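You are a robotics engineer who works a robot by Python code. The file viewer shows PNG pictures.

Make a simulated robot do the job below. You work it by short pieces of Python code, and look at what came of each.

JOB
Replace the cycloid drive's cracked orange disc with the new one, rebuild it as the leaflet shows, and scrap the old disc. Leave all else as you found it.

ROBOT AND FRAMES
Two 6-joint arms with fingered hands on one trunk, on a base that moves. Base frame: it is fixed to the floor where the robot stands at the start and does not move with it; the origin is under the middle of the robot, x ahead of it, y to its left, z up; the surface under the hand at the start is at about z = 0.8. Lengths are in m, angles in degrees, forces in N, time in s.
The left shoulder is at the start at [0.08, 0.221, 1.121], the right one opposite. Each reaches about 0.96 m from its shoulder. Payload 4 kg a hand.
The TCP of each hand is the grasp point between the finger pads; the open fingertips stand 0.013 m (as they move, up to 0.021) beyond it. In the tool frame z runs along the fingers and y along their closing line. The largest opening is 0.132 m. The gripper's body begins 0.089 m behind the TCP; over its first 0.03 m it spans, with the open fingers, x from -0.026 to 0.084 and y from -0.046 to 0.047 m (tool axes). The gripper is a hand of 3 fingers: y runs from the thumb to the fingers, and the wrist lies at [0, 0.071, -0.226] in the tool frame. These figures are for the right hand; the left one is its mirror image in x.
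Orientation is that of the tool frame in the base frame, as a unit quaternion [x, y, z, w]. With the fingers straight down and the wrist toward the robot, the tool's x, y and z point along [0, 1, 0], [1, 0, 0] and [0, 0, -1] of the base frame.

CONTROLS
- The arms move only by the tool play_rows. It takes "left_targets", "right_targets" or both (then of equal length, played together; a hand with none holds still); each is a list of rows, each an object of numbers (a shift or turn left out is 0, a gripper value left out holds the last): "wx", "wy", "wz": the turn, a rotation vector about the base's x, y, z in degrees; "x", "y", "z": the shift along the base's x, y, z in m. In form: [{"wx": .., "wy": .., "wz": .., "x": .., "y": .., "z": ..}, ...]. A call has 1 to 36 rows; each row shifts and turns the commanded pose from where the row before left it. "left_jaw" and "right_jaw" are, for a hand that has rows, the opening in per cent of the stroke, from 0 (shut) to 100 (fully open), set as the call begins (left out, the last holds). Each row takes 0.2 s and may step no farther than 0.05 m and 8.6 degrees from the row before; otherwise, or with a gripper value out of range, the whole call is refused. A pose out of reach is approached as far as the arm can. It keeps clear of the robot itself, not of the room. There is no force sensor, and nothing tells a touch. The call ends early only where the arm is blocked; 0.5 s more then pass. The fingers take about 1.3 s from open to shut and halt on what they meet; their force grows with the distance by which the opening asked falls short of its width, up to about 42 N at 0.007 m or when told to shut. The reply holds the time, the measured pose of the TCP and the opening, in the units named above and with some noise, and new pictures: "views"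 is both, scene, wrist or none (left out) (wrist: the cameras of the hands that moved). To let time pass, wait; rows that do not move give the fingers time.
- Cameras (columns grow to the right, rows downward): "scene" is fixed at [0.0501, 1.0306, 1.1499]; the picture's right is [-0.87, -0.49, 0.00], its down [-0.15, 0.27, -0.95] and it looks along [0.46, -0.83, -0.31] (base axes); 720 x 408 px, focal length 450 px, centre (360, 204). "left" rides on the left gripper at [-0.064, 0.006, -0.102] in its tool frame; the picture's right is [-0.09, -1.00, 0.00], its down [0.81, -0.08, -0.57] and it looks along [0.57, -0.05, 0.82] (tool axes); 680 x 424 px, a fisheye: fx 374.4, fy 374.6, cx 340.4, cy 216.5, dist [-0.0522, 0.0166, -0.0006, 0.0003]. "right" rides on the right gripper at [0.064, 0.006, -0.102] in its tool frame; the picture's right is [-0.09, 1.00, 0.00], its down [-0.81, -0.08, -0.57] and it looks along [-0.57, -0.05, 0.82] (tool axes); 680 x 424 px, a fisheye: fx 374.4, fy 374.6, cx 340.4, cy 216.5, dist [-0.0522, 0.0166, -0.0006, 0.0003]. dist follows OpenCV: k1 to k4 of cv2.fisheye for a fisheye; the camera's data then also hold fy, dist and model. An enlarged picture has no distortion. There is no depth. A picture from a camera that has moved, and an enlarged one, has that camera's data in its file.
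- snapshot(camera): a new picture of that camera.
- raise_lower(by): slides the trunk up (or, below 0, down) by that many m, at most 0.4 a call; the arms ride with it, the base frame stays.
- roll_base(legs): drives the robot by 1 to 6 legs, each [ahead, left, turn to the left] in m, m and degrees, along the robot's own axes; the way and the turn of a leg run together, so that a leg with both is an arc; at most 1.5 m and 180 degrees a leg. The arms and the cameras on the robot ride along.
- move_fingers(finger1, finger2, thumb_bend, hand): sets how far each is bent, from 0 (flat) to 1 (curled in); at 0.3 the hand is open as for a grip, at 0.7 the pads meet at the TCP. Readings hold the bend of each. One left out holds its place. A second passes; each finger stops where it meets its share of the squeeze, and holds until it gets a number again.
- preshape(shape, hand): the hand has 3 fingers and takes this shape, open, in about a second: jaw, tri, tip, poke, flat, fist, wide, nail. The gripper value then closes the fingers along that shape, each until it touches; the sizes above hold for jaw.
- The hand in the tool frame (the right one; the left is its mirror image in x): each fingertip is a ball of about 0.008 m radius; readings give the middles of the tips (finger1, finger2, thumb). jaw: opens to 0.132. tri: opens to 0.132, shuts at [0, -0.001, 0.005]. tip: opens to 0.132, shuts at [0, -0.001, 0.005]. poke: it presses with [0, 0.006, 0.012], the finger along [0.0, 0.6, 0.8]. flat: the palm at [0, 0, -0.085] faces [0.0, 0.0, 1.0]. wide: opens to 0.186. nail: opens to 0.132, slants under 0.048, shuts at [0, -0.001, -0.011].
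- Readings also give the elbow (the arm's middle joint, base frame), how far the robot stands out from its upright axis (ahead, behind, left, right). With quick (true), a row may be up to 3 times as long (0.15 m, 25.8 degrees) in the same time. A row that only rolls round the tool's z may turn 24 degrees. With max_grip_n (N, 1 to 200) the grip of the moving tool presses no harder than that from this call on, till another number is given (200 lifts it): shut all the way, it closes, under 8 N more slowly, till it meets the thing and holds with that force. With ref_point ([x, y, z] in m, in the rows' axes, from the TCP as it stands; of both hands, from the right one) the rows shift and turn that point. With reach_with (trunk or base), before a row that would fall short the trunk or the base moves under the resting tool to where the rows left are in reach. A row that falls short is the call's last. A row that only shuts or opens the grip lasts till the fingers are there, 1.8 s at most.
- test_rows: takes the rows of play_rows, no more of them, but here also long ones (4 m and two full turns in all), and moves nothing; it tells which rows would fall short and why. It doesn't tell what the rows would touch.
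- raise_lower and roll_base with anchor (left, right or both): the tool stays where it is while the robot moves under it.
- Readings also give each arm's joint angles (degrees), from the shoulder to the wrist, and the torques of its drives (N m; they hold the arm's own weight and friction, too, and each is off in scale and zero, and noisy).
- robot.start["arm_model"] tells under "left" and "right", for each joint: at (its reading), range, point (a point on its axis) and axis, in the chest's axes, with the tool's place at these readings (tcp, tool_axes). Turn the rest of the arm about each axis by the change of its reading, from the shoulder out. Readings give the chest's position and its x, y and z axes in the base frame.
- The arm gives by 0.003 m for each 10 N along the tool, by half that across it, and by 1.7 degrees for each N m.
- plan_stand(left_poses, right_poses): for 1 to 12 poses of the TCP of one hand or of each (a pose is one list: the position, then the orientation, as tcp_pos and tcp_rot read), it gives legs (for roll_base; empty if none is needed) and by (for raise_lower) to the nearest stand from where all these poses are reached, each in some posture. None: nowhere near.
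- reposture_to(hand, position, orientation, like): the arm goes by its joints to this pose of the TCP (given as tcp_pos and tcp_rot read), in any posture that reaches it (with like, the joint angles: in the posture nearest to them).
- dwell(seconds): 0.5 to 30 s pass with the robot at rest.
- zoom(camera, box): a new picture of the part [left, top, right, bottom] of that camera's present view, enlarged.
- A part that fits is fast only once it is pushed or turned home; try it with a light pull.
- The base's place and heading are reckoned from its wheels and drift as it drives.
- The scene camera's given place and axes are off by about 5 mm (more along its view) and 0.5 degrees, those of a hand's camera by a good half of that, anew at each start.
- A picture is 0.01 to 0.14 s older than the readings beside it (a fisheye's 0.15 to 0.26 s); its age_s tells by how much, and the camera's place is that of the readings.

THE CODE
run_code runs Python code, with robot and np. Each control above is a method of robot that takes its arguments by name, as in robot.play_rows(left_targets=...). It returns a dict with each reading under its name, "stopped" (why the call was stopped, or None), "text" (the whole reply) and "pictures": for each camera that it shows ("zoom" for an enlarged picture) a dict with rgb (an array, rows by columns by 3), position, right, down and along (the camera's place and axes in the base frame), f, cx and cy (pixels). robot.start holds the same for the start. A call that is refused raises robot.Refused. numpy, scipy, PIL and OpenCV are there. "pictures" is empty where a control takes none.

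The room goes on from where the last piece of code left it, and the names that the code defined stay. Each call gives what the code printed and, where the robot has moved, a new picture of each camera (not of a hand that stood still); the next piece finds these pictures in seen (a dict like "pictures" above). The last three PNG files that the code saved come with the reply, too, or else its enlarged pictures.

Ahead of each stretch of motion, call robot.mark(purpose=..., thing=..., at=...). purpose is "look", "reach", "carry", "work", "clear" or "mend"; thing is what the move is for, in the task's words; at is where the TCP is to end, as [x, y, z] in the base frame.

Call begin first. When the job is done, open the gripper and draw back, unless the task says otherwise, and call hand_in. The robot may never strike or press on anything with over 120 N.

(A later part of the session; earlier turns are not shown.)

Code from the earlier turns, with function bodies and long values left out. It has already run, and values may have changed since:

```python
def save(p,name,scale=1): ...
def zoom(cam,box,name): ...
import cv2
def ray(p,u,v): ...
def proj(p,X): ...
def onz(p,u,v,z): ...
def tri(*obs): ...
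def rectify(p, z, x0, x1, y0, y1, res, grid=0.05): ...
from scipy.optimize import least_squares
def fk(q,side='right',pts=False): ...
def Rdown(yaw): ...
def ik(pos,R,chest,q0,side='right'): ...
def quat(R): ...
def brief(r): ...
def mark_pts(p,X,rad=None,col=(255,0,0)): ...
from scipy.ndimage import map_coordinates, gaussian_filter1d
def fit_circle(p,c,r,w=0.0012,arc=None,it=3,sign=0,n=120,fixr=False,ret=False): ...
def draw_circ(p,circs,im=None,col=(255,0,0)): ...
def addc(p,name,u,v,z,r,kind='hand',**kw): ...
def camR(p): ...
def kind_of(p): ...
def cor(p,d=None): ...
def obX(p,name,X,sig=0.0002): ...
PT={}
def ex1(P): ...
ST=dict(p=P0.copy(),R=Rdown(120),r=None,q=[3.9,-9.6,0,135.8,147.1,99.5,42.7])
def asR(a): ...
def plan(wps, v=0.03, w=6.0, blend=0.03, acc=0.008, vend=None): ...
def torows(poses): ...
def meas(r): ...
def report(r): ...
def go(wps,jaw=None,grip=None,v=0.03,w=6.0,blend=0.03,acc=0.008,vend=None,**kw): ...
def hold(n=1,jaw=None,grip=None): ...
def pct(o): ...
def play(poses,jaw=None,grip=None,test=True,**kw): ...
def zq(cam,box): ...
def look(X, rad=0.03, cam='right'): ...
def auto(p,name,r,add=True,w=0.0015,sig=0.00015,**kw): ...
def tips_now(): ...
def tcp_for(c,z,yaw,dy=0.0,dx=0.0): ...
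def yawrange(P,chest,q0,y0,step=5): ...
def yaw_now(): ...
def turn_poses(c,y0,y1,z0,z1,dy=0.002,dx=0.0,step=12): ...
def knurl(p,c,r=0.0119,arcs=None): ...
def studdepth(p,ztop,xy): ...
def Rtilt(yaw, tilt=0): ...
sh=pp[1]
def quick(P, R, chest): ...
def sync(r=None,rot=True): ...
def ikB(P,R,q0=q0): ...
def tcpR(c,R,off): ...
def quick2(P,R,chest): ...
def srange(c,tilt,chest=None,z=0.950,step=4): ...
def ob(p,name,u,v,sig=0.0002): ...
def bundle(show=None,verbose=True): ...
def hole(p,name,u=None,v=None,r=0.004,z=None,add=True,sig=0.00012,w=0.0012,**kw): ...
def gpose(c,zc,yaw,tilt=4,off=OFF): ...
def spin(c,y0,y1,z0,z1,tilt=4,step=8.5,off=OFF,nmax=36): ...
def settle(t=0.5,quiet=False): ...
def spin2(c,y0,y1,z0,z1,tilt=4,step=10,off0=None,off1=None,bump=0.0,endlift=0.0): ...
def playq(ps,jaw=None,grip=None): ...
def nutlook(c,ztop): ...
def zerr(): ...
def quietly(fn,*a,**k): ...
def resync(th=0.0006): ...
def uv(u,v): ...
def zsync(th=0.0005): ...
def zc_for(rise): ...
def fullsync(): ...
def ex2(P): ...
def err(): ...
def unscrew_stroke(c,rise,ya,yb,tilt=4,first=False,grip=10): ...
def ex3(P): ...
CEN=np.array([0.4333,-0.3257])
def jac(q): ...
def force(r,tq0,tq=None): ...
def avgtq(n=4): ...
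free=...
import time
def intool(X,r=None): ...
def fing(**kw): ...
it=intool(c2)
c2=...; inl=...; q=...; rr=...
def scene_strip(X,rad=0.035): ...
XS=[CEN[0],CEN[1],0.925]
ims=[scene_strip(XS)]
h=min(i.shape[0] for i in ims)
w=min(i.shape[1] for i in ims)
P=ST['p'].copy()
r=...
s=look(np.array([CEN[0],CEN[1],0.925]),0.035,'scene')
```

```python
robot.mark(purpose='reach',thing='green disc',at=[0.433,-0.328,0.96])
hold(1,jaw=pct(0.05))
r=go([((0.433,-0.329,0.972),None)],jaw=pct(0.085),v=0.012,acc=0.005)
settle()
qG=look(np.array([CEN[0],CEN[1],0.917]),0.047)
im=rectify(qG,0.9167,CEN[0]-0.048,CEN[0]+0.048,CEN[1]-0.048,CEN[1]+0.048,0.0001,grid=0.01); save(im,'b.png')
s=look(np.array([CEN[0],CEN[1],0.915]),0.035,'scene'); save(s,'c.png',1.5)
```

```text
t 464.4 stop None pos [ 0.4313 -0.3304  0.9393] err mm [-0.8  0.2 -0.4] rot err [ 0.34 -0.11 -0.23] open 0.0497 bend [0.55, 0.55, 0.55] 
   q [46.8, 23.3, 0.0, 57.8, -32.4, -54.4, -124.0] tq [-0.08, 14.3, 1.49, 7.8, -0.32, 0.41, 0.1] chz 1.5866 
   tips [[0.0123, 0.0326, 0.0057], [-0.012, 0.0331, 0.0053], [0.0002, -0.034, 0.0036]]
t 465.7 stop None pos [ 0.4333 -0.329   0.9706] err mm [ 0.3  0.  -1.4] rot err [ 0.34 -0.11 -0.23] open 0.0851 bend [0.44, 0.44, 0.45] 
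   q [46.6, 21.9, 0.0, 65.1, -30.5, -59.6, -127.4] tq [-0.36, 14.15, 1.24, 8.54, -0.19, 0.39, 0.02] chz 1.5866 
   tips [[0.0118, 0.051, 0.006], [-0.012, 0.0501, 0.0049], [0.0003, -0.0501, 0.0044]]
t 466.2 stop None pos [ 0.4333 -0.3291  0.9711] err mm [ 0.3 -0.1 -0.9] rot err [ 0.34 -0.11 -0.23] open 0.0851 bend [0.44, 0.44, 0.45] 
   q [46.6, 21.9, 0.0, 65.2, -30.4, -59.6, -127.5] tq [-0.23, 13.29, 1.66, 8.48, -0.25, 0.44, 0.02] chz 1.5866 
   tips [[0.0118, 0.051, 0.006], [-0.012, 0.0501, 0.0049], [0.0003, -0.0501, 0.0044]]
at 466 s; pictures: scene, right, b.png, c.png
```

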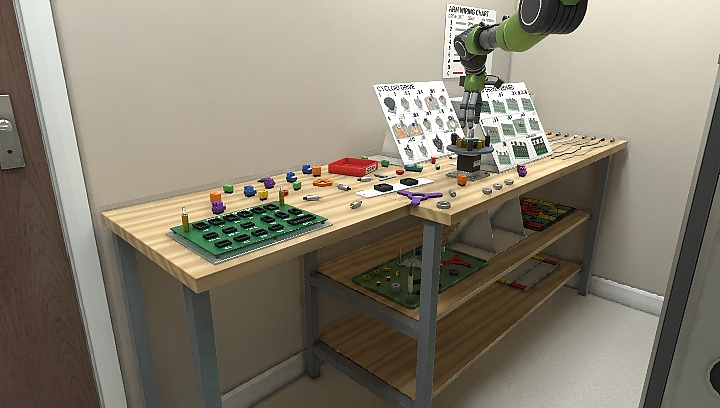

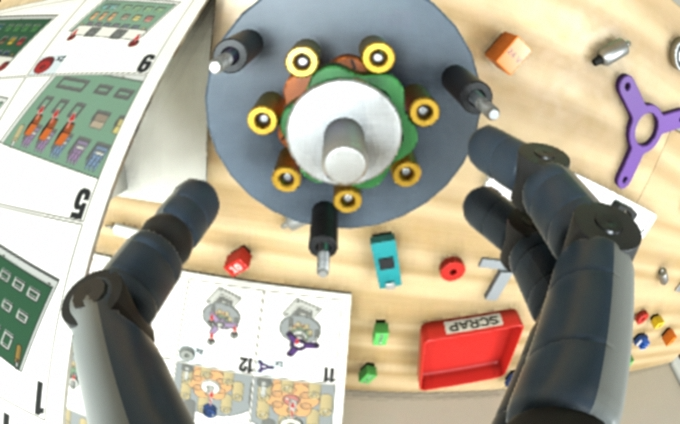

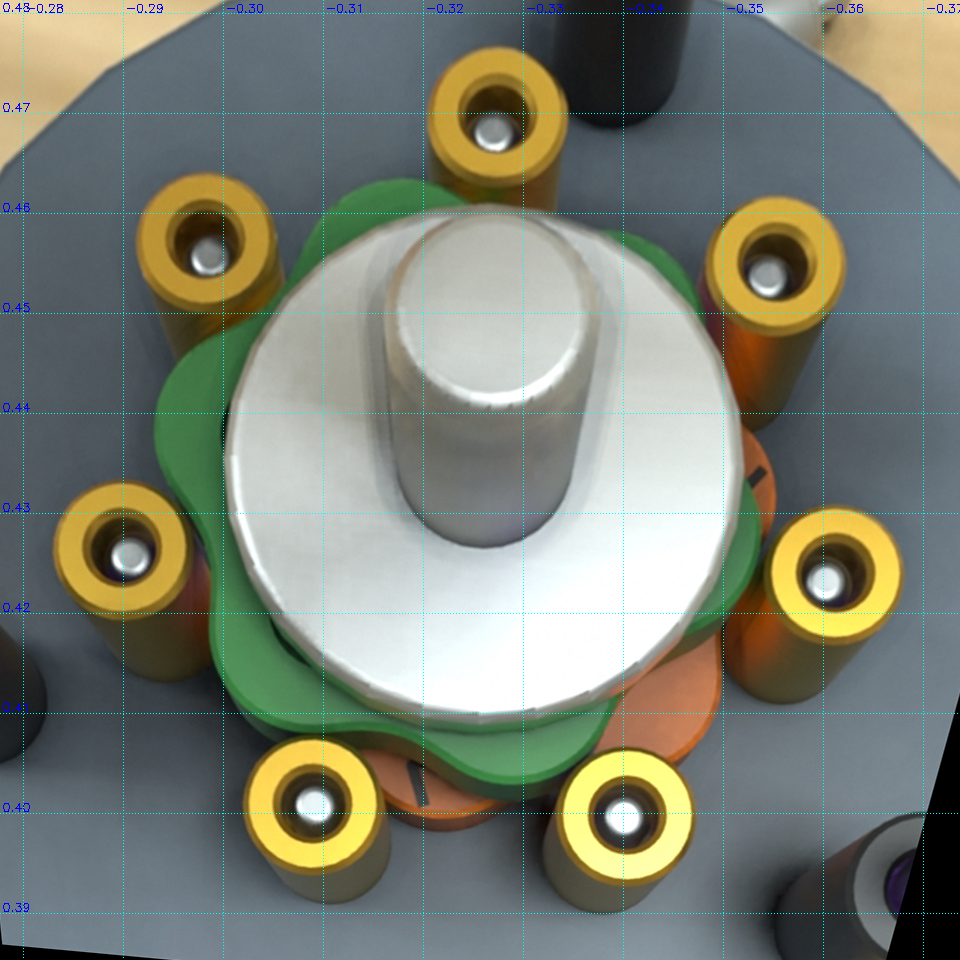

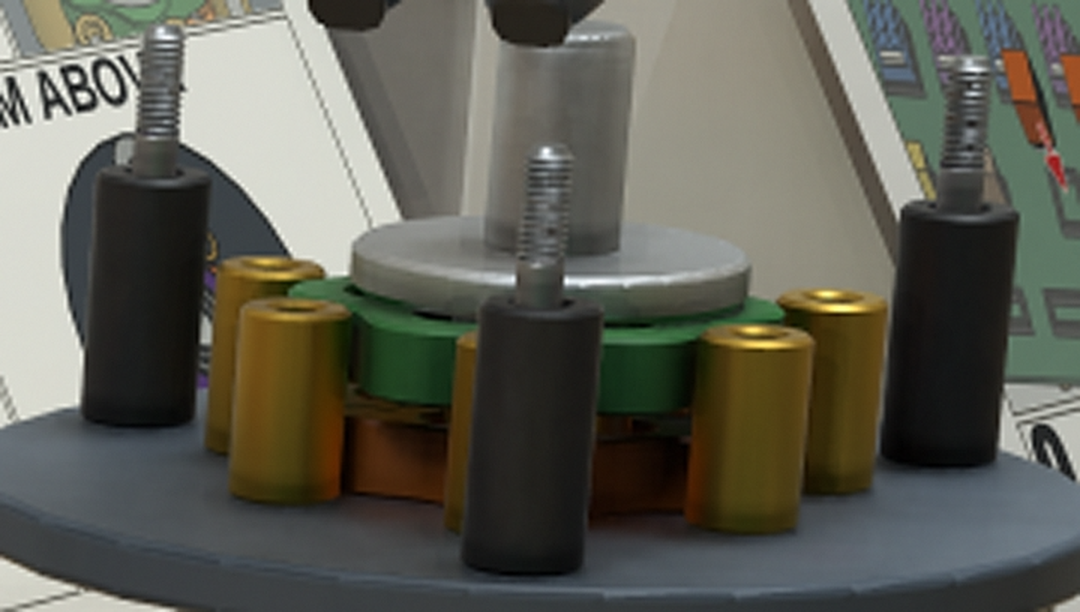

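```python
def cyc(n=360,R=0.036,e=0.003,Rr=0.0073,N=7):
    t=np.linspace(0,2*np.pi,n,endpoint=False)
    B=np.stack([R*np.cos(t)-e*np.cos(N*t),R*np.sin(t)-e*np.sin(N*t)],1)
    D=np.stack([-R*np.sin(t)+e*N*np.sin(N*t),R*np.cos(t)-e*N*np.cos(N*t)],1); D/=np.linalg.norm(D,axis=1)[:,None]
    Nn=np.stack([D[:,1],-D[:,0]],1)
    return B-Rr*Nn,Nn
def rot2(a):
    a=np.radians(a); return np.array([[np.cos(a),-np.sin(a)],[np.sin(a),np.cos(a)]])
def disc_xy(c,phi,**k):
    # phi: direction of a valley
    B,Nn=cyc(**k); return B@rot2(phi).T+np.array(c[:2]),Nn@rot2(phi).T
def draw_pts(p,X,im=None,col=(255,0,0),rad=1):
    if im is None: im=np.ascontiguousarray(p['rgb'].copy())
    for u,v in proj(p,X):
        if abs(u)<5000 and abs(v)<5000: cv2.circle(im,(int(round(u)),int(round(v))),rad,col,-1)
    return im
def score_green(I): 
    I=I.astype(float); return (I[...,1]-0.5*(I[...,0]+I[...,2]))
def score_orange(I):
    I=I.astype(float); return (I[...,0]-I[...,1])*1.0+ (I[...,1]-I[...,2])*0.0
def fit_disc(p,c,phi,z,score,w=0.002,free=(),k0=None,it=4,mask=None,minstep=8):
    k=dict(R=0.036,e=0.003,Rr=0.0078); k.update(k0 or {})
    x=np.array([c[0]*1e3,c[1]*1e3,phi]+[k[f]*1e3 for f in free]); S=score(p['rgb'])
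    def model(x):
        kk=dict(k); kk.update({f:x[3+i]/1e3 for i,f in enumerate(free)}); return disc_xy(x[:2]/1e3,x[2],**kk)
    for i in range(it):
        B,Nn=model(x); d=np.linspace(-w,w,61)
        P=B[:,None,:]+Nn[:,None,:]*d[None,:,None]
        uv=proj(p,np.c_[P.reshape(-1,2),np.full(P.shape[0]*61,z)])
        I=map_coordinates(S,[uv[:,1],uv[:,0]],order=1,mode='nearest').reshape(-1,61)
        G=-gaussian_filter1d(I,max(1.0,0.00012/(d[1]-d[0])),axis=1,order=1)/((d[1]-d[0])*1e3)
        j=G[:,2:-2].argmax(1)+2; st=G[np.arange(len(B)),j]; E=P[np.arange(len(B)),j]
        ok=(st>minstep)&(I[np.arange(len(B)),np.maximum(j-8,0)]>15)
        if mask is not None: ok&=mask(E)
        def f(x):
            B,Nn=model(x); return (((E-B)*Nn).sum(1)*1e3)[ok]
        s=least_squares(f,x,loss='cauchy',f_scale=0.15); x=s.x; w=max(w*0.6,0.0007)
    return x,int(ok.sum()),float(np.mean(np.abs(s.fun)<0.25)),E[ok],model(x)[0]
ROL=[]
for i in range(7):
    c0=np.array(PT['r%d'%i]); c,rr,inl=fit_circle(qG,[c0[0],c0[1],0.9172],0.0063,w=0.001); ROL.append(c); print(i,c.round(4),((c-c0)*1e3).round(1),round(rr*1e3,2),round(inl,2),'R %.1f ang %.1f'%(np.hypot(*(c[:2]-CEN[:2]))*1e3,np.degrees(np.arctan2(*(c[:2]-CEN[:2])[::-1]))))
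ROL=np.array(ROL); print(ROL.mean(0))
x,n,inl,E,B=fit_disc(qG,[0.4325,-0.3235],108,0.9167,score_green,w=0.003,it=5); print(x,n,inl)
x,n,inl,E,B=fit_disc(qG,x[:2]/1e3,x[2],0.9167,score_green,w=0.0015,it=5,free=('e','Rr')); print(x,n,inl)
im=draw_pts(qG,np.c_[B,np.full(len(B),0.9167)]); im=draw_pts(qG,np.c_[E,np.full(len(E),0.9167)],im,(0,0,255)); save(im,'a.png',1.5)
```

```text
0 [ 0.3997 -0.3403  0.9172] [-0.8 -0.2  0. ] 6.37 1.0 R 36.6 ang -156.4
1 [ 0.4009 -0.309   0.9172] [-0.8  0.  -0. ] 6.35 1.0 R 36.5 ang 152.7
2 [ 0.4264 -0.29    0.9172] [-0.4  0.4  0. ] 6.34 0.92 R 36.4 ang 100.9
3 [ 0.4572 -0.2982  0.9172] [0.6 0.4 0.1] 6.43 0.77 R 36.5 ang 49.0
4 [ 0.4692 -0.3274  0.9172] [ 0.3 -0.3  0. ] 6.97 0.86 R 35.9 ang -2.7
5 [ 0.4549 -0.3553  0.9172] [ 0.6 -0.9  0. ] 6.38 0.95 R 36.7 ang -53.9
6 [ 0.4239 -0.3611  0.9172] [-0.3 -0.7  0. ] 6.36 1.0 R 36.6 ang -104.9
[ 0.4332 -0.3259  0.9172]
[ 433.1378 -323.3522  105.4439] 303 0.735973597359736
[ 433.1565 -323.4064  105.4989    2.4979    7.4741] 299 1.0
at 466 s; pictures: a.png
```

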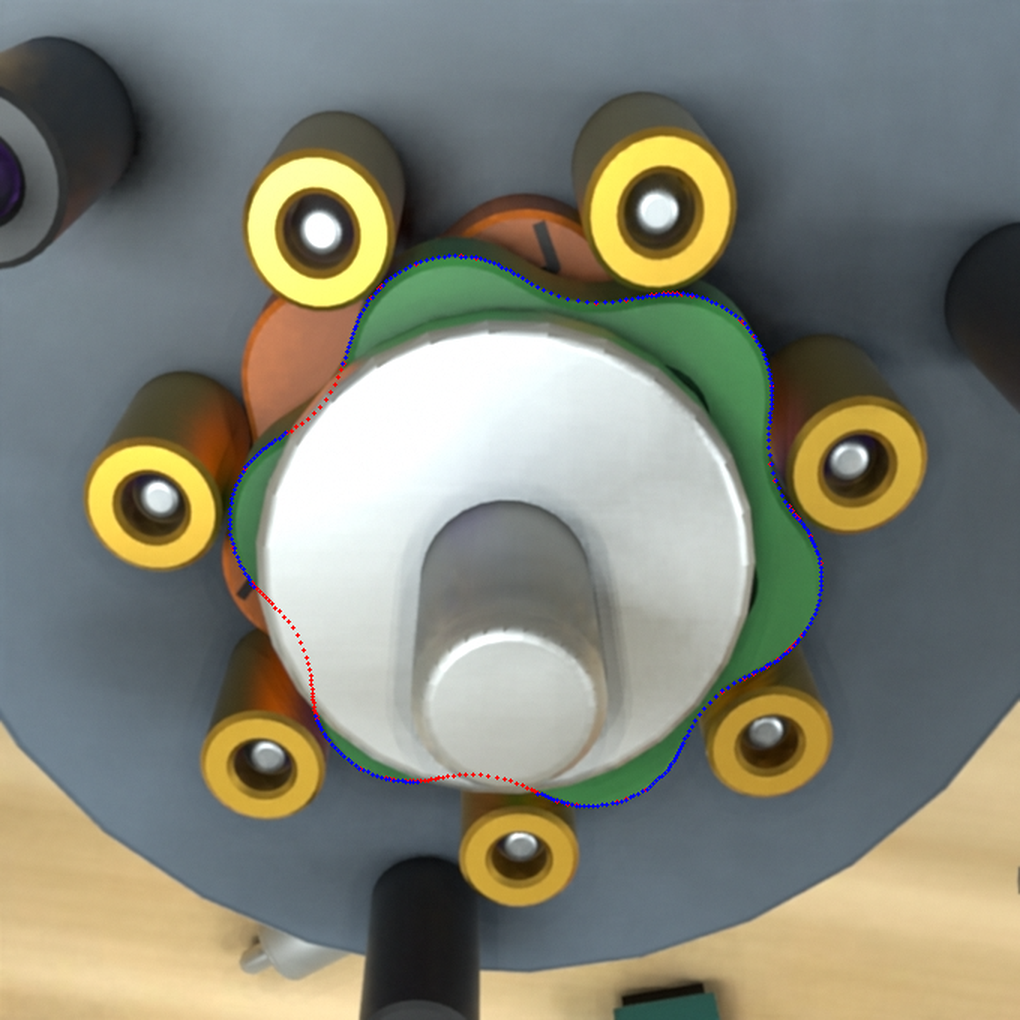

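```python
DK=dict(R=0.036,e=0.0025,Rr=0.00747)
STUD=np.array([[0.4183,-0.2687],[0.4903,-0.3409],[0.3918,-0.3673]])
def pinch_options(c,phi,rol,rho=0.0075,clr=0.0003,top=8):
    B,Nn=disc_xy(c,phi,n=1440,**DK); Q=B+rho*Nn
    d=np.linalg.norm(Q[:,None,:]-rol[None,:,:2],axis=2).min(1)-0.007-rho
    C=rol[:,:2].mean(0); ang=np.degrees(np.arctan2(*(Q-C).T[::-1]))
    ra=np.degrees(np.arctan2(*(rol[:,:2]-C).T[::-1])); ga=(ra+180/7+180)%360-180
    gi=np.abs((ang[:,None]-ga[None,:]+180)%360-180).argmin(1)
    for g in range(7):
        m=(gi==g)&(d>clr)
        if m.any():
            na=np.degrees(np.arctan2(Nn[m,1],Nn[m,0])); na=(na-ga[g]+180)%360-180
            print('gap %d at %.0f: ball R %.1f..%.1f, normal rel %.0f..%.0f, max clr %.1f'%(g,ga[g],*(np.array([np.linalg.norm(Q[m]-C,axis=1).min(),np.linalg.norm(Q[m]-C,axis=1).max()])*1e3),na.min(),na.max(),d[m].max()*1e3))
        else: print('gap',g,'at %.0f none'%ga[g], d[gi==g].max())
    out=[]
    for a in range(7):
        for b in range(a+1,7):
            ia=np.where((gi==a)&(d>clr))[0]; ib=np.where((gi==b)&(d>clr))[0]
            if not len(ia) or not len(ib): continue
            L=B[ib][None]-B[ia][:,None]; L/=np.linalg.norm(L,axis=2)[...,None]
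            da=np.degrees(np.arccos(np.clip(-(L*Nn[ia][:,None]).sum(2),-1,1))); db=np.degrees(np.arccos(np.clip((L*Nn[ib][None]).sum(2),-1,1)))
            m=np.maximum(da,db); i,j=np.unravel_index(m.argmin(),m.shape)
            l=L[i,j]; off=(np.array(c[:2])-B[ia[i]])@np.array([-l[1],l[0]])
            out.append((m[i,j],a,b,Q[ia[i]],Q[ib[j]],d[ia[i]],d[ib[j]],off,np.degrees(np.arctan2(l[1],l[0]))))
    out.sort(key=lambda t:t[0])
    for o in out[:top]: print('dev %.0f gaps %.0f %.0f'%(o[0],ga[o[1]],ga[o[2]]),((o[3]-C)*1e3).round(1),((o[4]-C)*1e3).round(1),'clr %.1f %.1f  com off %.1f  line %.0f'%(o[5]*1e3,o[6]*1e3,o[7]*1e3,o[8]))
    return out
GC=np.array([0.43316,-0.32341]); GPHI=105.5
o=pinch_options(GC,GPHI,ROL)
```

```text
gap 0 at -131: ball R 32.5..33.4, normal rel -24..-20, max clr 1.4
gap 1 at 178: ball R 36.9..37.6, normal rel -17..-7, max clr 1.7
gap 2 at 126: ball R 39.8..40.3, normal rel -14..4, max clr 3.0
gap 3 at 75: ball R 40.6..40.9, normal rel -13..7, max clr 3.2
gap 4 at 23: ball R 39.2..39.3, normal rel -6..9, max clr 2.5
gap 5 at -28: ball R 35.9..36.4, normal rel 7..15, max clr 1.5
gap 6 at -79: ball R 31.7..32.5, normal rel 23..25, max clr 1.3
dev 0 gaps 178 -28 [-37.2   1.5] [ 32.  -16.4] clr 1.7 1.0  com off 10.3  line -15
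dev 10 gaps 126 -79 [-24.8  31.7] [  7.  -30.9] clr 2.1 0.3  com off 9.0  line -65
dev 10 gaps -131 23 [-21. -26.] [35.4 16.8] clr 0.4 1.2  com off 10.1  line 39
dev 19 gaps 178 -79 [-36.8   2.8] [  7.  -30.9] clr 0.3 0.3  com off 19.9  line -38
dev 21 gaps 126 -28 [-26.3  30.6] [ 31.5 -18.2] clr 0.4 0.3  com off -2.6  line -41
dev 21 gaps 178 23 [-37.6  -0.2] [36.9 13.4] clr 0.4 0.5  com off -2.4  line 12
dev 22 gaps -131 -28 [-22.  -23.9] [ 32.2 -15.9] clr 0.3 0.4  com off 20.5  line 9
dev 35 gaps 126 23 [-26.3  30.6] [36.9 13.4] clr 0.4 0.5  com off -16.1  line -15
at 466 s; pictures: none, as the robot has not moved
```

```python
p=cor(robot.snapshot(camera='right')['pictures']['right'])
P,R=meas(ST['r'])
def on_tool_x(p,u,v,x):
    o,d=ray(p,u,v) if isinstance(ray(p,u,v),tuple) else (p['position'],ray(p,u,v))
    o=R.T@(np.array(o)-P); d=R.T@np.ravel(d); t=(x-o[0])/d[0]; return ((o+t*d)*1e3).round(1)
za=cor(zq('right',[440,100,660,320])); zb=cor(zq('right',[40,150,260,370]))
save(np.hstack([zb['rgb'],za['rgb']]),'a.png')
print(za['rgb'].shape)
for nm,(u,v,x) in dict(dip85=(547,152,0.0225),pip85=(612,218,0.0235),dip36=(490,148,0.0225),pip36=(568,213,0.0235),dip7=(432,146,0.0225),pip7=(530,208,0.0235),th85=(92,293,0.012),th36=(107,283,0.012),th7=(150,268,0.012)).items():
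    print(nm,on_tool_x(p,u,v,x))
s=look(meas(ST['r'])[0]+[0,0,0.03],0.06,'scene'); save(s,'c.png',1.5)
```

```text
(680, 680, 3)
dip85 [ 22.5  58.  -19.2]
pip85 [ 23.5  58.2 -50.7]
dip36 [ 22.5  41.9 -16.2]
pip36 [ 23.5  48.  -47.7]
dip7 [ 22.5  26.8 -13.8]
pip7 [ 23.5  40.2 -45.1]
th85 [ 12.  -56.1 -51.4]
th36 [ 12.  -52.9 -47.9]
th7 [ 12.  -41.9 -42.6]
at 466 s; pictures: a.png, c.png
```

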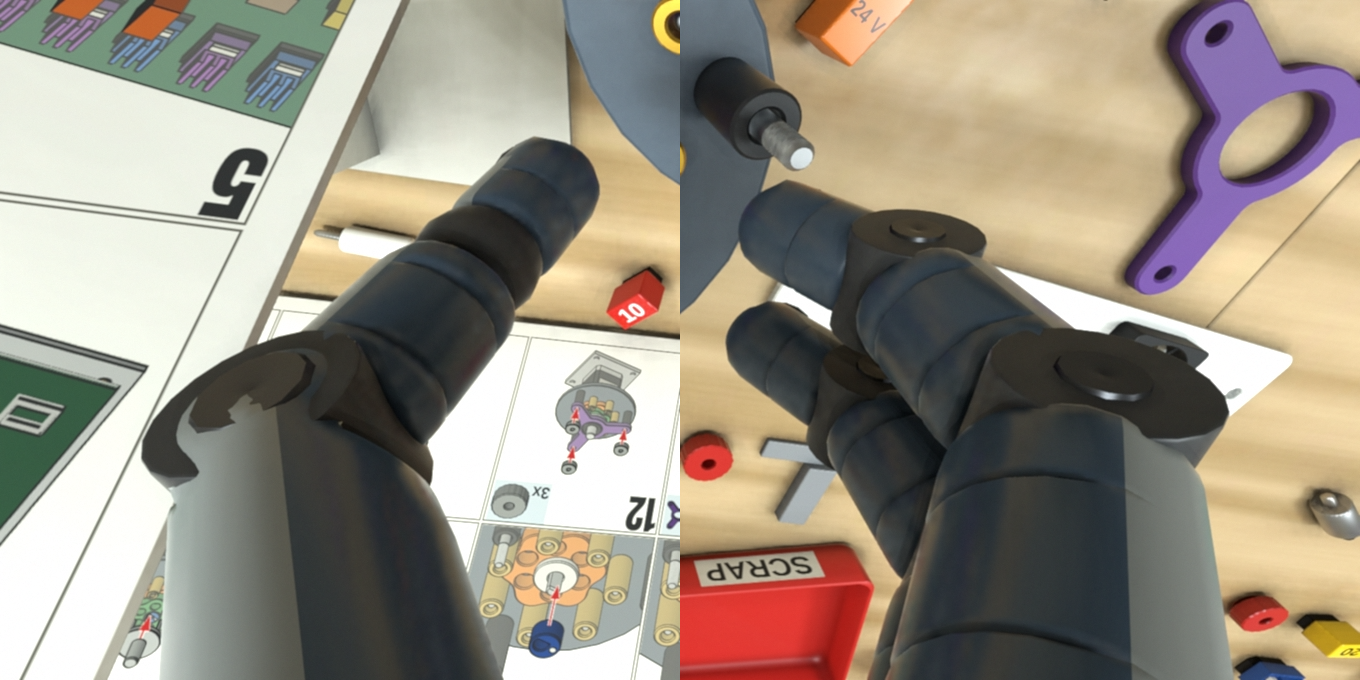

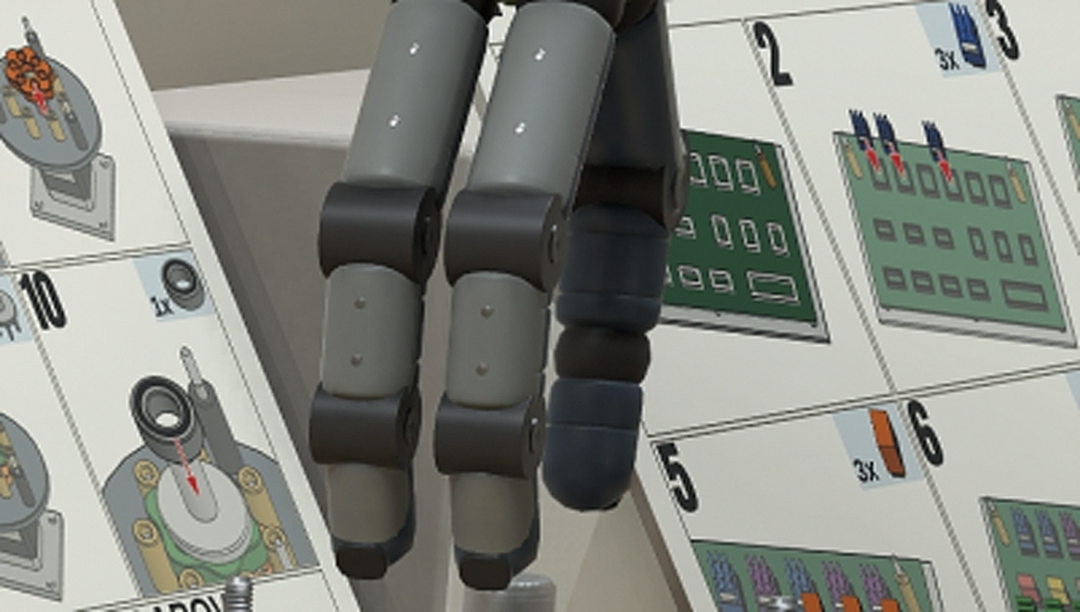

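```python
za=zq('scene',[372,80,470,168]); save(za,'a.png',2.0)
zb=zq('right',[150,280,370,424]); im=np.rot90(zb['rgb'],2); save(np.ascontiguousarray(im),'b.png',1.6)
zc=zq('scene',[385,108,440,142]); save(zc,'c.png',2.0)
```

```text
at 466 s; pictures: a.png, b.png, c.png
```

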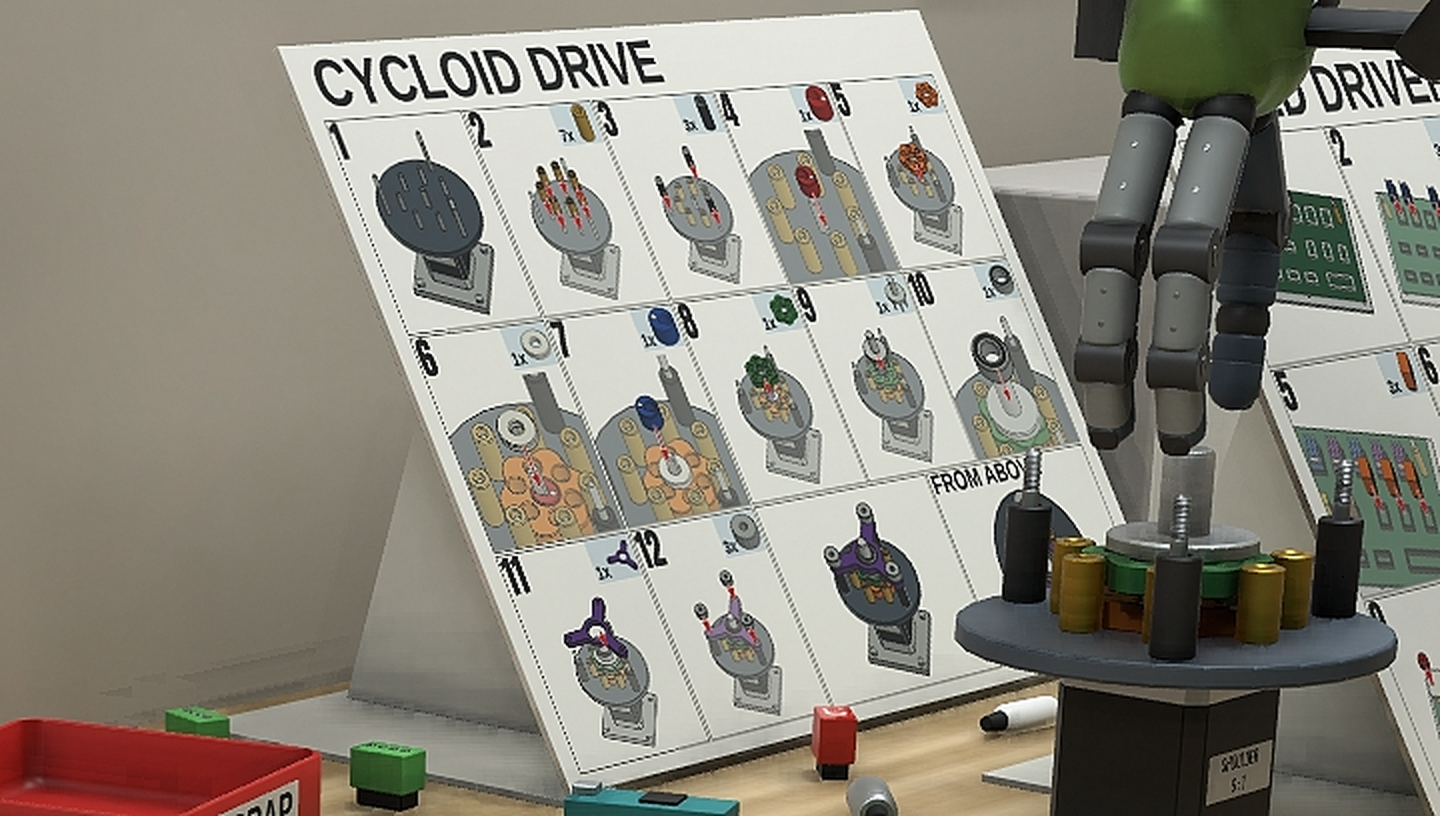

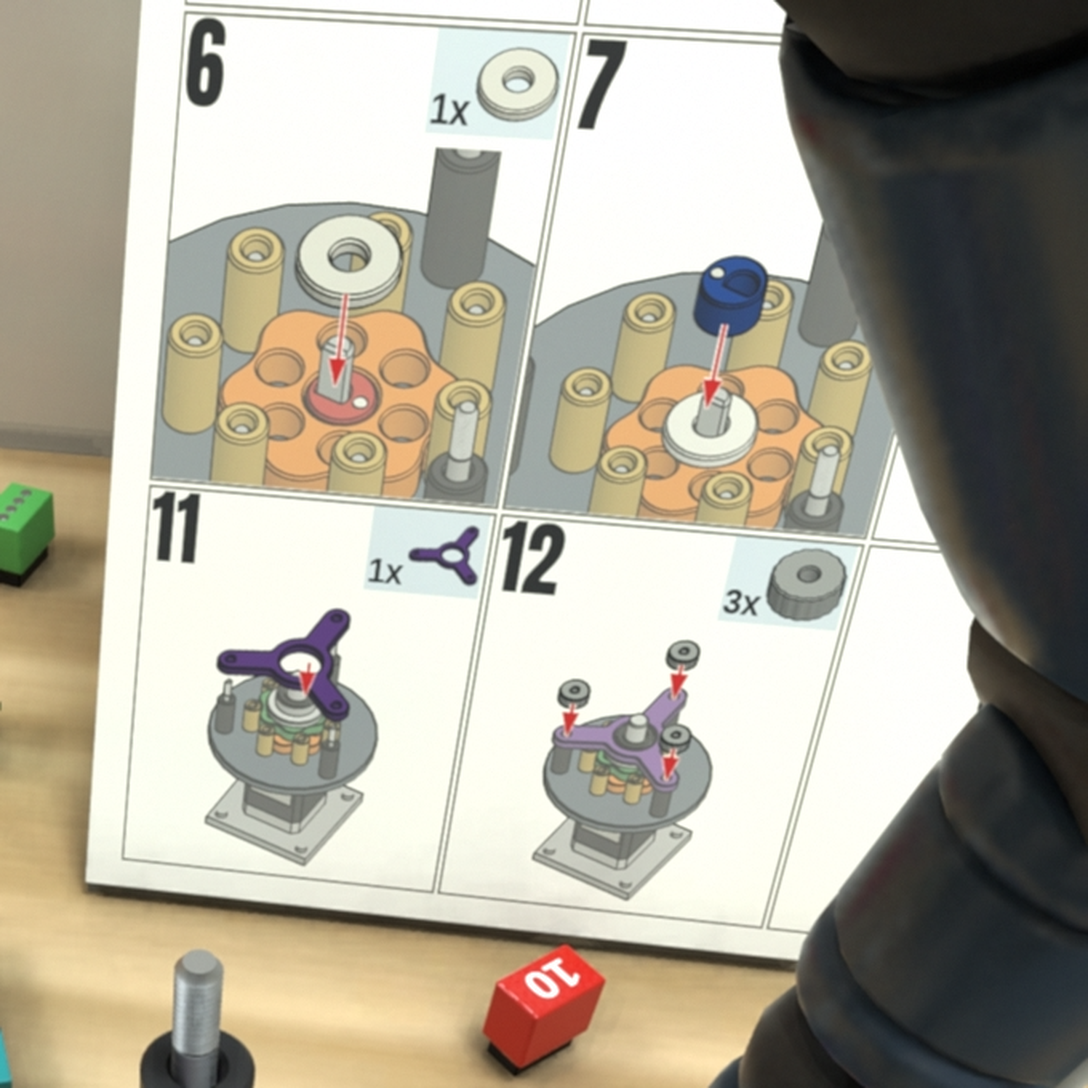

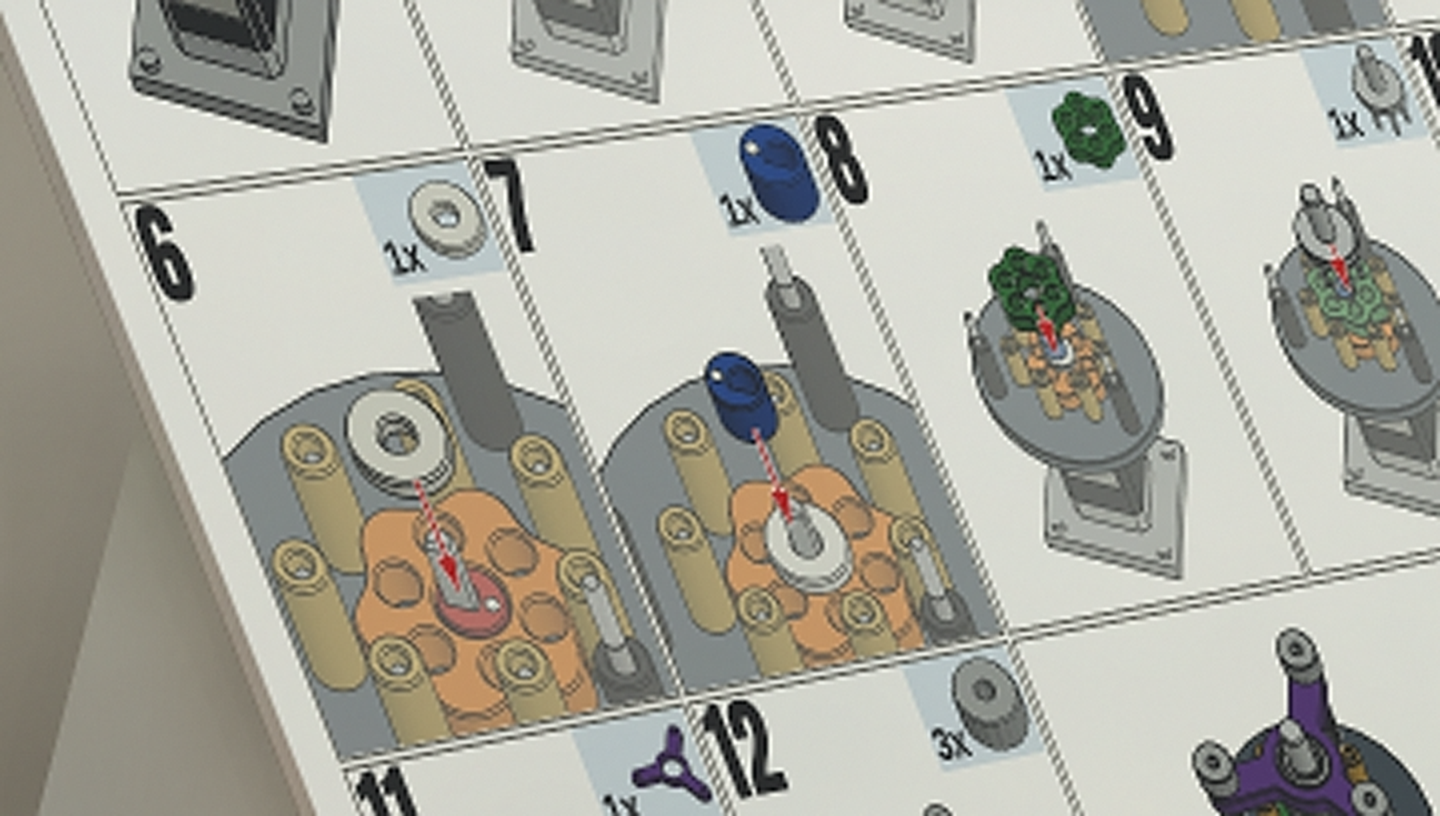

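```python
def digit_clear(Q,u,rol,zb,rb=8.0,stud=STUD*1e3):
    # Q: ball centres (n,2) mm, u: outward direction; clearance of ball, phalanx and knuckle (mm)
    Q=np.atleast_2d(Q); u=np.broadcast_to(u,Q.shape); v=np.stack([-u[:,1],u[:,0]],1)
    def seg(O,a0,a1,r):
        D=O[None]-Q[:,None]; al=(D*u[:,None]).sum(2); la=(D*v[:,None]).sum(2)
        return (np.hypot(al-np.clip(al,a0,a1),la)-r).min(1)
    def rect(O,a0,a1,hw,r):
        D=O[None]-Q[:,None]; al=(D*u[:,None]).sum(2); la=np.abs((D*v[:,None]).sum(2))
        return (np.hypot(al-np.clip(al,a0,a1),np.maximum(la-hw,0))-r).min(1)
    k=9.5/22.5
    cr=seg(rol,0,k*(917.2-zb),7+rb); cs=seg(stud,0,k*min(22,925-zb),7.5+rb+0.3)
    if zb+16<925: cs=np.minimum(cs,rect(stud,1.5,17.5,9.3,7.5))
    ct=rect(stud,1.5,20,9.3,3)
    return cr,np.minimum(cs,ct)
def search_pinch(c,phi,rol,zb,mo=4.0,rho=7.5,top=12,minclr=0.5,show=True):
    B,Nn=disc_xy(c,phi,n=720,**DK); B=B*1e3; Q=B+rho*Nn; rol=rol[:,:2]*1e3; C=rol.mean(0); c=np.array(c[:2])*1e3
    d=np.linalg.norm(Q[:,None]-rol[None],axis=2).min(1)-15; ok=np.where(d>minclr)[0]
    ra=np.degrees(np.arctan2(*(rol-C).T[::-1])); ga=(ra+180/7+180)%360-180
    ang=np.degrees(np.arctan2(*(Q-C).T[::-1])); gi=np.abs((ang[:,None]-ga[None,:]+180)%360-180).argmin(1)
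    I,J=np.meshgrid(ok,ok,indexing='ij'); I=I.ravel(); J=J.ravel()
    L=Q[J]-Q[I]; ln=np.linalg.norm(L,axis=1); m=ln>55; I,J,L,ln=I[m],J[m],L[m],ln[m]
    l=B[J]-B[I]; l/=np.linalg.norm(l,axis=1)[:,None]
    dev=np.maximum(np.degrees(np.arccos(np.clip(-(l*Nn[I]).sum(1),-1,1))),np.degrees(np.arccos(np.clip((l*Nn[J]).sum(1),-1,1))))
    off=((c-B[I])*np.stack([-l[:,1],l[:,0]],1)).sum(1)   # + = centre lies left of the line
    out=[]
    for f,sx in ((1,1),(2,-1)):
        psi=np.arctan2(L[:,1],L[:,0])-sx*np.arcsin(12/ln); u=np.stack([np.cos(psi),np.sin(psi)],1); xv=np.stack([-u[:,1],u[:,0]],1)
        cl=[digit_clear(Q[I]-u*s,-u,rol,zb) for s in (0,mo/2,mo)]+[digit_clear(Q[J]+u*s,u,rol,zb) for s in (0,mo/2,mo)]
        cr=np.min([a for a,b in cl],0); cs=np.min([b for a,b in cl],0)
        sp=Q[J]-sx*24*xv; ss=np.arange(0,40,2.0); cc=np.array([np.minimum(*digit_clear(sp+u*s,u,rol,zb)) for s in ss]); 
        good=cc>1.2; first=np.where(good.any(0),good.argmax(0),-1)
        for a in range(7):
            for b in range(7):
                m=np.where((gi[I]==a)&(gi[J]==b)&(cr>minclr)&(cs>1.0)&(dev<35))[0]
                if not len(m): continue
                k=m[(dev[m]-8*np.minimum(cr[m],1.8)+0.7*np.abs(off[m])).argmin()]
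                out.append(dict(dev=dev[k],ga=ga[a],gb=ga[b],f=f,psi=np.degrees(psi[k]),T=Q[I[k]],F=Q[J[k]],cr=cr[k],cs=cs[k],off=off[k],spare_com_side=bool(-sx*off[k]>0),spare=(ss[first[k]] if first[k]>=0 else None),sparemax=cc[:,k].max(),C=C))
    out.sort(key=lambda o:o['dev']-8*min(o['cr'],1.8)+0.7*abs(o['off']))
    if show:
        for o in out[:top]: print('thumb %4.0f finger%d %4.0f yaw %4.0f dev %2.0f off %5.1f clr roller %.1f stud %.1f spare on com side %s wait +%s (%.1f)'%(o['ga'],o['f'],o['gb'],o['psi'],o['dev'],o['off'],o['cr'],o['cs'],o['spare_com_side'],o['spare'],o['sparemax']),(o['T']-C).round(1),(o['F']-C).round(1))
    return out
og=search_pinch(GC,GPHI,ROL,912.0,top=20)
print('orange'); oo=search_pinch(2*ROL[:,:2].mean(0)-GC,GPHI-30,ROL,901.8,top=20)
```

```text
thumb  -79 finger1  126 yaw  106 dev 12 off  -9.7 clr roller 0.6 stud 4.6 spare on com side True wait +38.0 (1.9) [  5.9 -31.6] [-25.   31.6]
thumb  126 finger1  -79 yaw  -74 dev 12 off   9.7 clr roller 0.6 stud 4.6 spare on com side False wait +14.0 (24.7) [-25.   31.6] [  5.9 -31.6]
thumb  178 finger1   23 yaw    1 dev 26 off  -3.3 clr roller 1.2 stud 16.4 spare on com side True wait +36.0 (3.2) [-37.2   1.5] [36.3 15. ]
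thumb   23 finger1  178 yaw -179 dev 26 off   3.3 clr roller 1.2 stud 16.4 spare on com side False wait +10.0 (29.1) [36.3 15. ] [-37.2   1.5]
thumb  178 finger2   23 yaw   20 dev 26 off  -3.3 clr roller 1.2 stud 19.4 spare on com side False wait +8.0 (31.0) [-37.2   1.5] [36.3 15. ]
thumb   23 finger2  178 yaw -160 dev 26 off   3.3 clr roller 1.2 stud 19.4 spare on com side True wait +28.0 (8.9) [36.3 15. ] [-37.2   1.5]
thumb  126 finger2  -28 yaw  -31 dev 24 off  -3.2 clr roller 0.8 stud 2.7 spare on com side False wait +36.0 (3.9) [-25.4  31.3] [ 31.8 -17.2]
thumb  -28 finger2  126 yaw  149 dev 24 off   3.2 clr roller 0.8 stud 2.7 spare on com side True wait +14.0 (25.4) [ 31.8 -17.2] [-25.4  31.3]
thumb  126 finger1  -28 yaw  -49 dev 26 off  -3.3 clr roller 0.9 stud 5.2 spare on com side True wait +18.0 (21.0) [-25.4  31.3] [ 31.9 -16.8]
thumb  -28 finger1  126 yaw  131 dev 26 off   3.3 clr roller 0.9 stud 5.2 spare on com side False wait +30.0 (9.5) [ 31.9 -16.8] [-25.4  31.3]
orange
thumb  126 finger1  -28 yaw  -49 dev  6 off -10.2 clr roller 0.9 stud 2.2 spare on com side True wait +16.0 (23.3) [-20.2  27.6] [ 34.7 -17.9]
thumb  -28 finger1  126 yaw  131 dev  6 off  10.2 clr roller 0.9 stud 2.2 spare on com side False wait +36.0 (3.2) [ 34.7 -17.9] [-20.2  27.6]
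thumb  178 finger2   23 yaw   20 dev  7 off -10.4 clr roller 0.9 stud 18.9 spare on com side False wait +12.0 (26.9) [-37.8   1.2] [32.3 14. ]
thumb   23 finger2  178 yaw -160 dev  7 off  10.4 clr roller 0.9 stud 18.9 spare on com side True wait +28.0 (9.2) [32.3 14. ] [-37.8   1.2]
thumb  178 finger1   23 yaw    1 dev  6 off -10.4 clr roller 0.7 stud 13.3 spare on com side True wait +None (-0.8) [-37.8   0.8] [32.3 14.3]
thumb   23 finger1  178 yaw -179 dev  6 off  10.4 clr roller 0.7 stud 13.3 spare on com side False wait +10.0 (29.6) [32.3 14.3] [-37.8   0.8]
thumb  -79 finger1   75 yaw   78 dev 11 off   6.4 clr roller 0.6 stud 11.8 spare on com side False wait +16.0 (22.9) [  5.7 -40.3] [ 8.6 29.9]
thumb   75 finger1  -79 yaw -102 dev 11 off  -6.4 clr roller 0.6 stud 11.8 spare on com side True wait +14.0 (18.9) [ 8.6 29.9] [  5.7 -40.3]
thumb  -79 finger2  126 yaw  123 dev 34 off  -3.7 clr roller 0.9 stud 3.9 spare on com side False wait +12.0 (26.1) [  9.4 -39.8] [-20.2  27.6]
thumb  126 finger2  -79 yaw  -57 dev 34 off   3.7 clr roller 0.9 stud 3.9 spare on com side True wait +14.0 (25.8) [-20.2  27.6] [  9.4 -39.8]
at 466 s; pictures: none, as the robot has not moved
```

```python
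def pinch_pose(T,F,f,zb,tilt=1.0,yo=0.002):
    # T,F: ball centres (m) of thumb and finger f; returns TCP pose, yaw, half span
    T=np.array(T); F=np.array(F); L=F-T; sx=1 if f==1 else -1
    psi=np.arctan2(L[1],L[0])-sx*np.arcsin(0.012/np.linalg.norm(L)); u=np.array([np.cos(psi),np.sin(psi)]); s=L@u
    M=T+u*s/2; R=Rtilt(np.degrees(psi),tilt)
    return np.array([M[0],M[1],zb])-R@np.array([0,yo,0.005]),R,np.degrees(psi),s/2
C0=ROL[:,:2].mean(0)
TG=C0+[0.0361,0.0153]; FG=C0+[-0.0372,0.0014]
Pg,Rg,psi,hs=pinch_pose(TG,FG,2,0.9115); print(Pg,psi,hs)
for z in (0.917,0.97): print(z,srange(CEN,1,z=z))
ps=[]
y0=90; n=16
w=np.minimum(np.minimum(np.arange(n)+0.7,n-np.arange(n)-0.3)/3,1.0); s=np.cumsum(w)/w.sum()
for t in s: ps.append((ST['p']+(np.array([Pg[0],Pg[1],0.972])-ST['p'])*t,Rtilt(y0+(psi-y0)*t,1.0*t)))
dn=[(np.array([Pg[0],Pg[1],z]),Rg) for z in (0.96,0.945,0.93,Pg[2])]
print(robot.test_rows(right_targets=torows(ps+dn))['text'])
```

```text
[ 0.4366 -0.3225  0.9165] -160.0064965284212 0.03681745509944979
az -51 mid [ 51.  48.   0.  12.  -0. -92.  -0.] 0.0346
0.917 [(-115, array([ 57.,  47.,   0.,  12.,  33., -80.,  46.])), (13, array([ 46.,  47.,   0.,  12., -33., -80., -47.]))]
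az -51 mid [  51.   52.    0.   12.   -0. -100.   -0.] 0.0146
0.97 [(-115, array([ 57.,  56.,   0.,   2.,  32., -83.,  47.])), (13, array([ 46.,  56.,   0.,   2., -33., -83., -47.]))]
right hand would fall short: row 7, 8, 9, 10, 11, 12, 13, 14 (row 7: the arm is stretched; short by 0.002 m and 18.0 degrees; another posture of the arm reaches the last pose; with reach_with the robot looks for a place from which the rows are in reach)
right fingertips at the last pose, as now bent (base frame): [[0.394, -0.351, 0.91], [0.386, -0.328, 0.911], [0.485, -0.305, 0.911]]
at 466 s; pictures: scene
```

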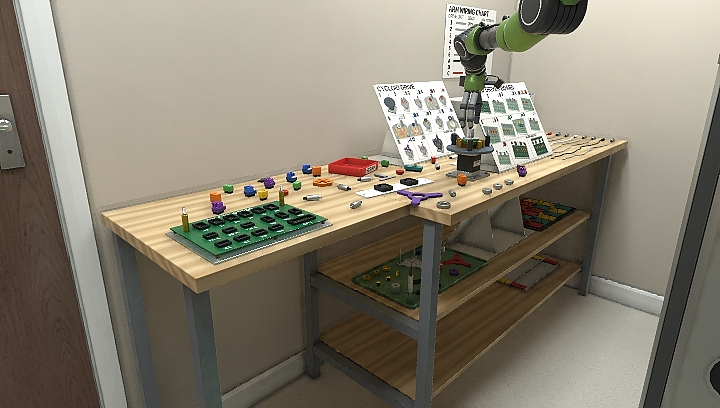

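```python
print([ (j['range']) for j in robot.start['arm_model']['right']['joints']] if 'joints' in robot.start['arm_model']['right'] else robot.start['arm_model']['right'].keys())
ch=np.array(ST['r']['chest position'])
for dz in (0,-0.05,-0.1,-0.15):
    q,e=ik(Pg,Rg,ch+[0,0,dz],[50,25,0,55,35,-65,100]); print(dz,q.round(0),round(e,4))
    q,e=ik(np.array([0.467,-0.155,0.815]),Rg,ch+[0,0,dz],[50,25,0,55,35,-65,100]); print('   park',q.round(0),round(e,4))
SH=ch+sh; tos=(SH-Pg)[:2]; tos=np.r_[tos/np.linalg.norm(tos),0]
def roll_path(Pend,y0,y1,t0=0,t1=0,n=16,bump=0.05,zb=0.012,az=-51):
    w=np.minimum(np.minimum(np.arange(n)+0.7,n-np.arange(n)-0.3)/3,1.0); s=np.cumsum(w)/w.sum(); ps=[]
    for t in s:
        y=y0+(y1-y0)*t; b=np.clip(1-abs(y-az)/max(min(abs(y0-az),abs(y1-az)),1),0,1); b=np.sin(b*np.pi/2)**2
        ps.append((ST['p']+(np.array(Pend)-ST['p'])*t+tos*bump*b+[0,0,zb*np.sin(np.pi*t)],Rtilt(y,t0+(t1-t0)*t)))
    return ps
ps=roll_path([Pg[0],Pg[1],0.972],90,psi,0,1,n=24)
dn=[(np.array([Pg[0],Pg[1],z]),Rg) for z in (0.96,0.945,0.93,Pg[2])]
print(robot.test_rows(right_targets=torows(ps+dn))['text'])
print([round(np.linalg.norm([r_['wx'],r_['wy'],r_['wz']]),1) for r_ in torows(ps)])
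```

```text
dict_keys(['at', 'range', 'point', 'axis', 'slides', 'tcp', 'tool_axes'])
0 [ 58.  33.   0.  37.  42. -67.  87.] 0.0
   park [ 42.  19.   0.  41.  46. -50.  90.] 0.0
-0.05 [ 58.  29.   0.  54.  39. -76.  95.] 0.0
   park [ 42.  13.   0.  59.  40. -59. 100.] 0.0
-0.1 [ 58.  27.   0.  65.  38. -84. 101.] 0.0
   park [ 42.  10.   0.  72.  37. -67. 107.] 0.0
-0.15 [ 58.  27.   0.  73.  38. -90. 106.] 0.0
   park [ 42.   9.   0.  83.  35. -74. 113.] 0.0
right hand would fall short: row 12, 13, 14, 15 (row 12: joint 5 at its end (1 is at the shoulder); short by 0.006 m and 9.0 degrees; another posture of the arm reaches the last pose; with reach_with the robot looks for a place from which the rows are in reach)
right fingertips at the last pose, as now bent (base frame): [[0.394, -0.351, 0.91], [0.385, -0.328, 0.911], [0.484, -0.305, 0.911]]
[np.float64(2.7), np.float64(6.6), np.float64(10.5), np.float64(11.7), np.float64(11.7), np.float64(11.7), np.float64(11.7), np.float64(11.7), np.float64(11.7), np.float64(11.7), np.float64(11.7), np.float64(11.7), np.float64(11.7), np.float64(11.7), np.float64(11.7), np.float64(11.7), np.float64(11.7), np.float64(11.7), np.float64(11.7), np.float64(11.7), np.float64(11.7), np.float64(10.5), np.float64(6.6), np.float64(2.7)]
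at 466 s; pictures: scene
```

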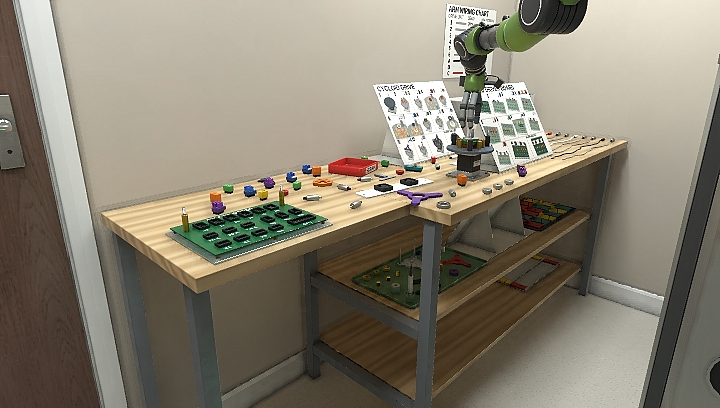

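```python
print(robot.start['arm_model']['right']['range'])
def roll_path(Pend,y0,y1,t0=0,t1=0,n=24,bump=0.0,tb=8,zb=0.004,az=-51):
    w=np.minimum(np.minimum(np.arange(n)+0.7,n-np.arange(n)-0.3)/3,1.0); s=np.cumsum(w)/w.sum(); ps=[]
    for t in s:
        y=y0+(y1-y0)*t; b=np.clip(1-abs(y-az)/max(min(abs(y0-az),abs(y1-az)),1),0,1); b=np.sin(b*np.pi/2)**2
        ps.append((ST['p']+(np.array(Pend)-ST['p'])*t+tos*bump*b+[0,0,zb*np.sin(np.pi*t)],Rtilt(y,t0+(t1-t0)*t+tb*b)))
    return ps
for bump,tb,zb in [(0,6,0.005),(0.01,6,0.005),(0.02,4,0.003),(0.0,10,0.01),(0.015,8,0.008),(0.025,0,0)]:
    ps=roll_path([Pg[0],Pg[1],0.972],90,psi,0,1,bump=bump,tb=tb,zb=zb)
    print(bump,tb,zb,robot.test_rows(right_targets=torows(ps+dn))['text'][:170])
```

```text
[[-107.0, 107.0], [-66.0, 124.0], [0.0, 0.0], [2.0, 147.0], [-164.0, 164.0], [-115.0, 115.0], [-172.0, 172.0]]
0 6 0.005 every row is in reach
right fingertips at the last pose, as now bent (base frame): [[0.394, -0.351, 0.91], [0.386, -0.328, 0.911], [0.485, -0.305, 0.911]]
0.01 6 0.005 every row is in reach
right fingertips at the last pose, as now bent (base frame): [[0.394, -0.351, 0.91], [0.385, -0.328, 0.911], [0.484, -0.305, 0.911]]
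0.02 4 0.003 every row is in reach
right fingertips at the last pose, as now bent (base frame): [[0.394, -0.351, 0.91], [0.385, -0.328, 0.911], [0.485, -0.305, 0.911]]
0.0 10 0.01 every row is in reach
right fingertips at the last pose, as now bent (base frame): [[0.394, -0.351, 0.91], [0.386, -0.328, 0.911], [0.485, -0.305, 0.911]]
0.015 8 0.008 every row is in reach
right fingertips at the last pose, as now bent (base frame): [[0.393, -0.35, 0.91], [0.385, -0.328, 0.911], [0.484, -0.305, 0.911]]
0.025 0 0 right hand would fall short: row 14 (row 14: the arm is stretched; short by 0.002 m and 6.0 degrees; another posture of the arm reaches the last pose; with reach_with the
at 466 s; pictures: scene
```

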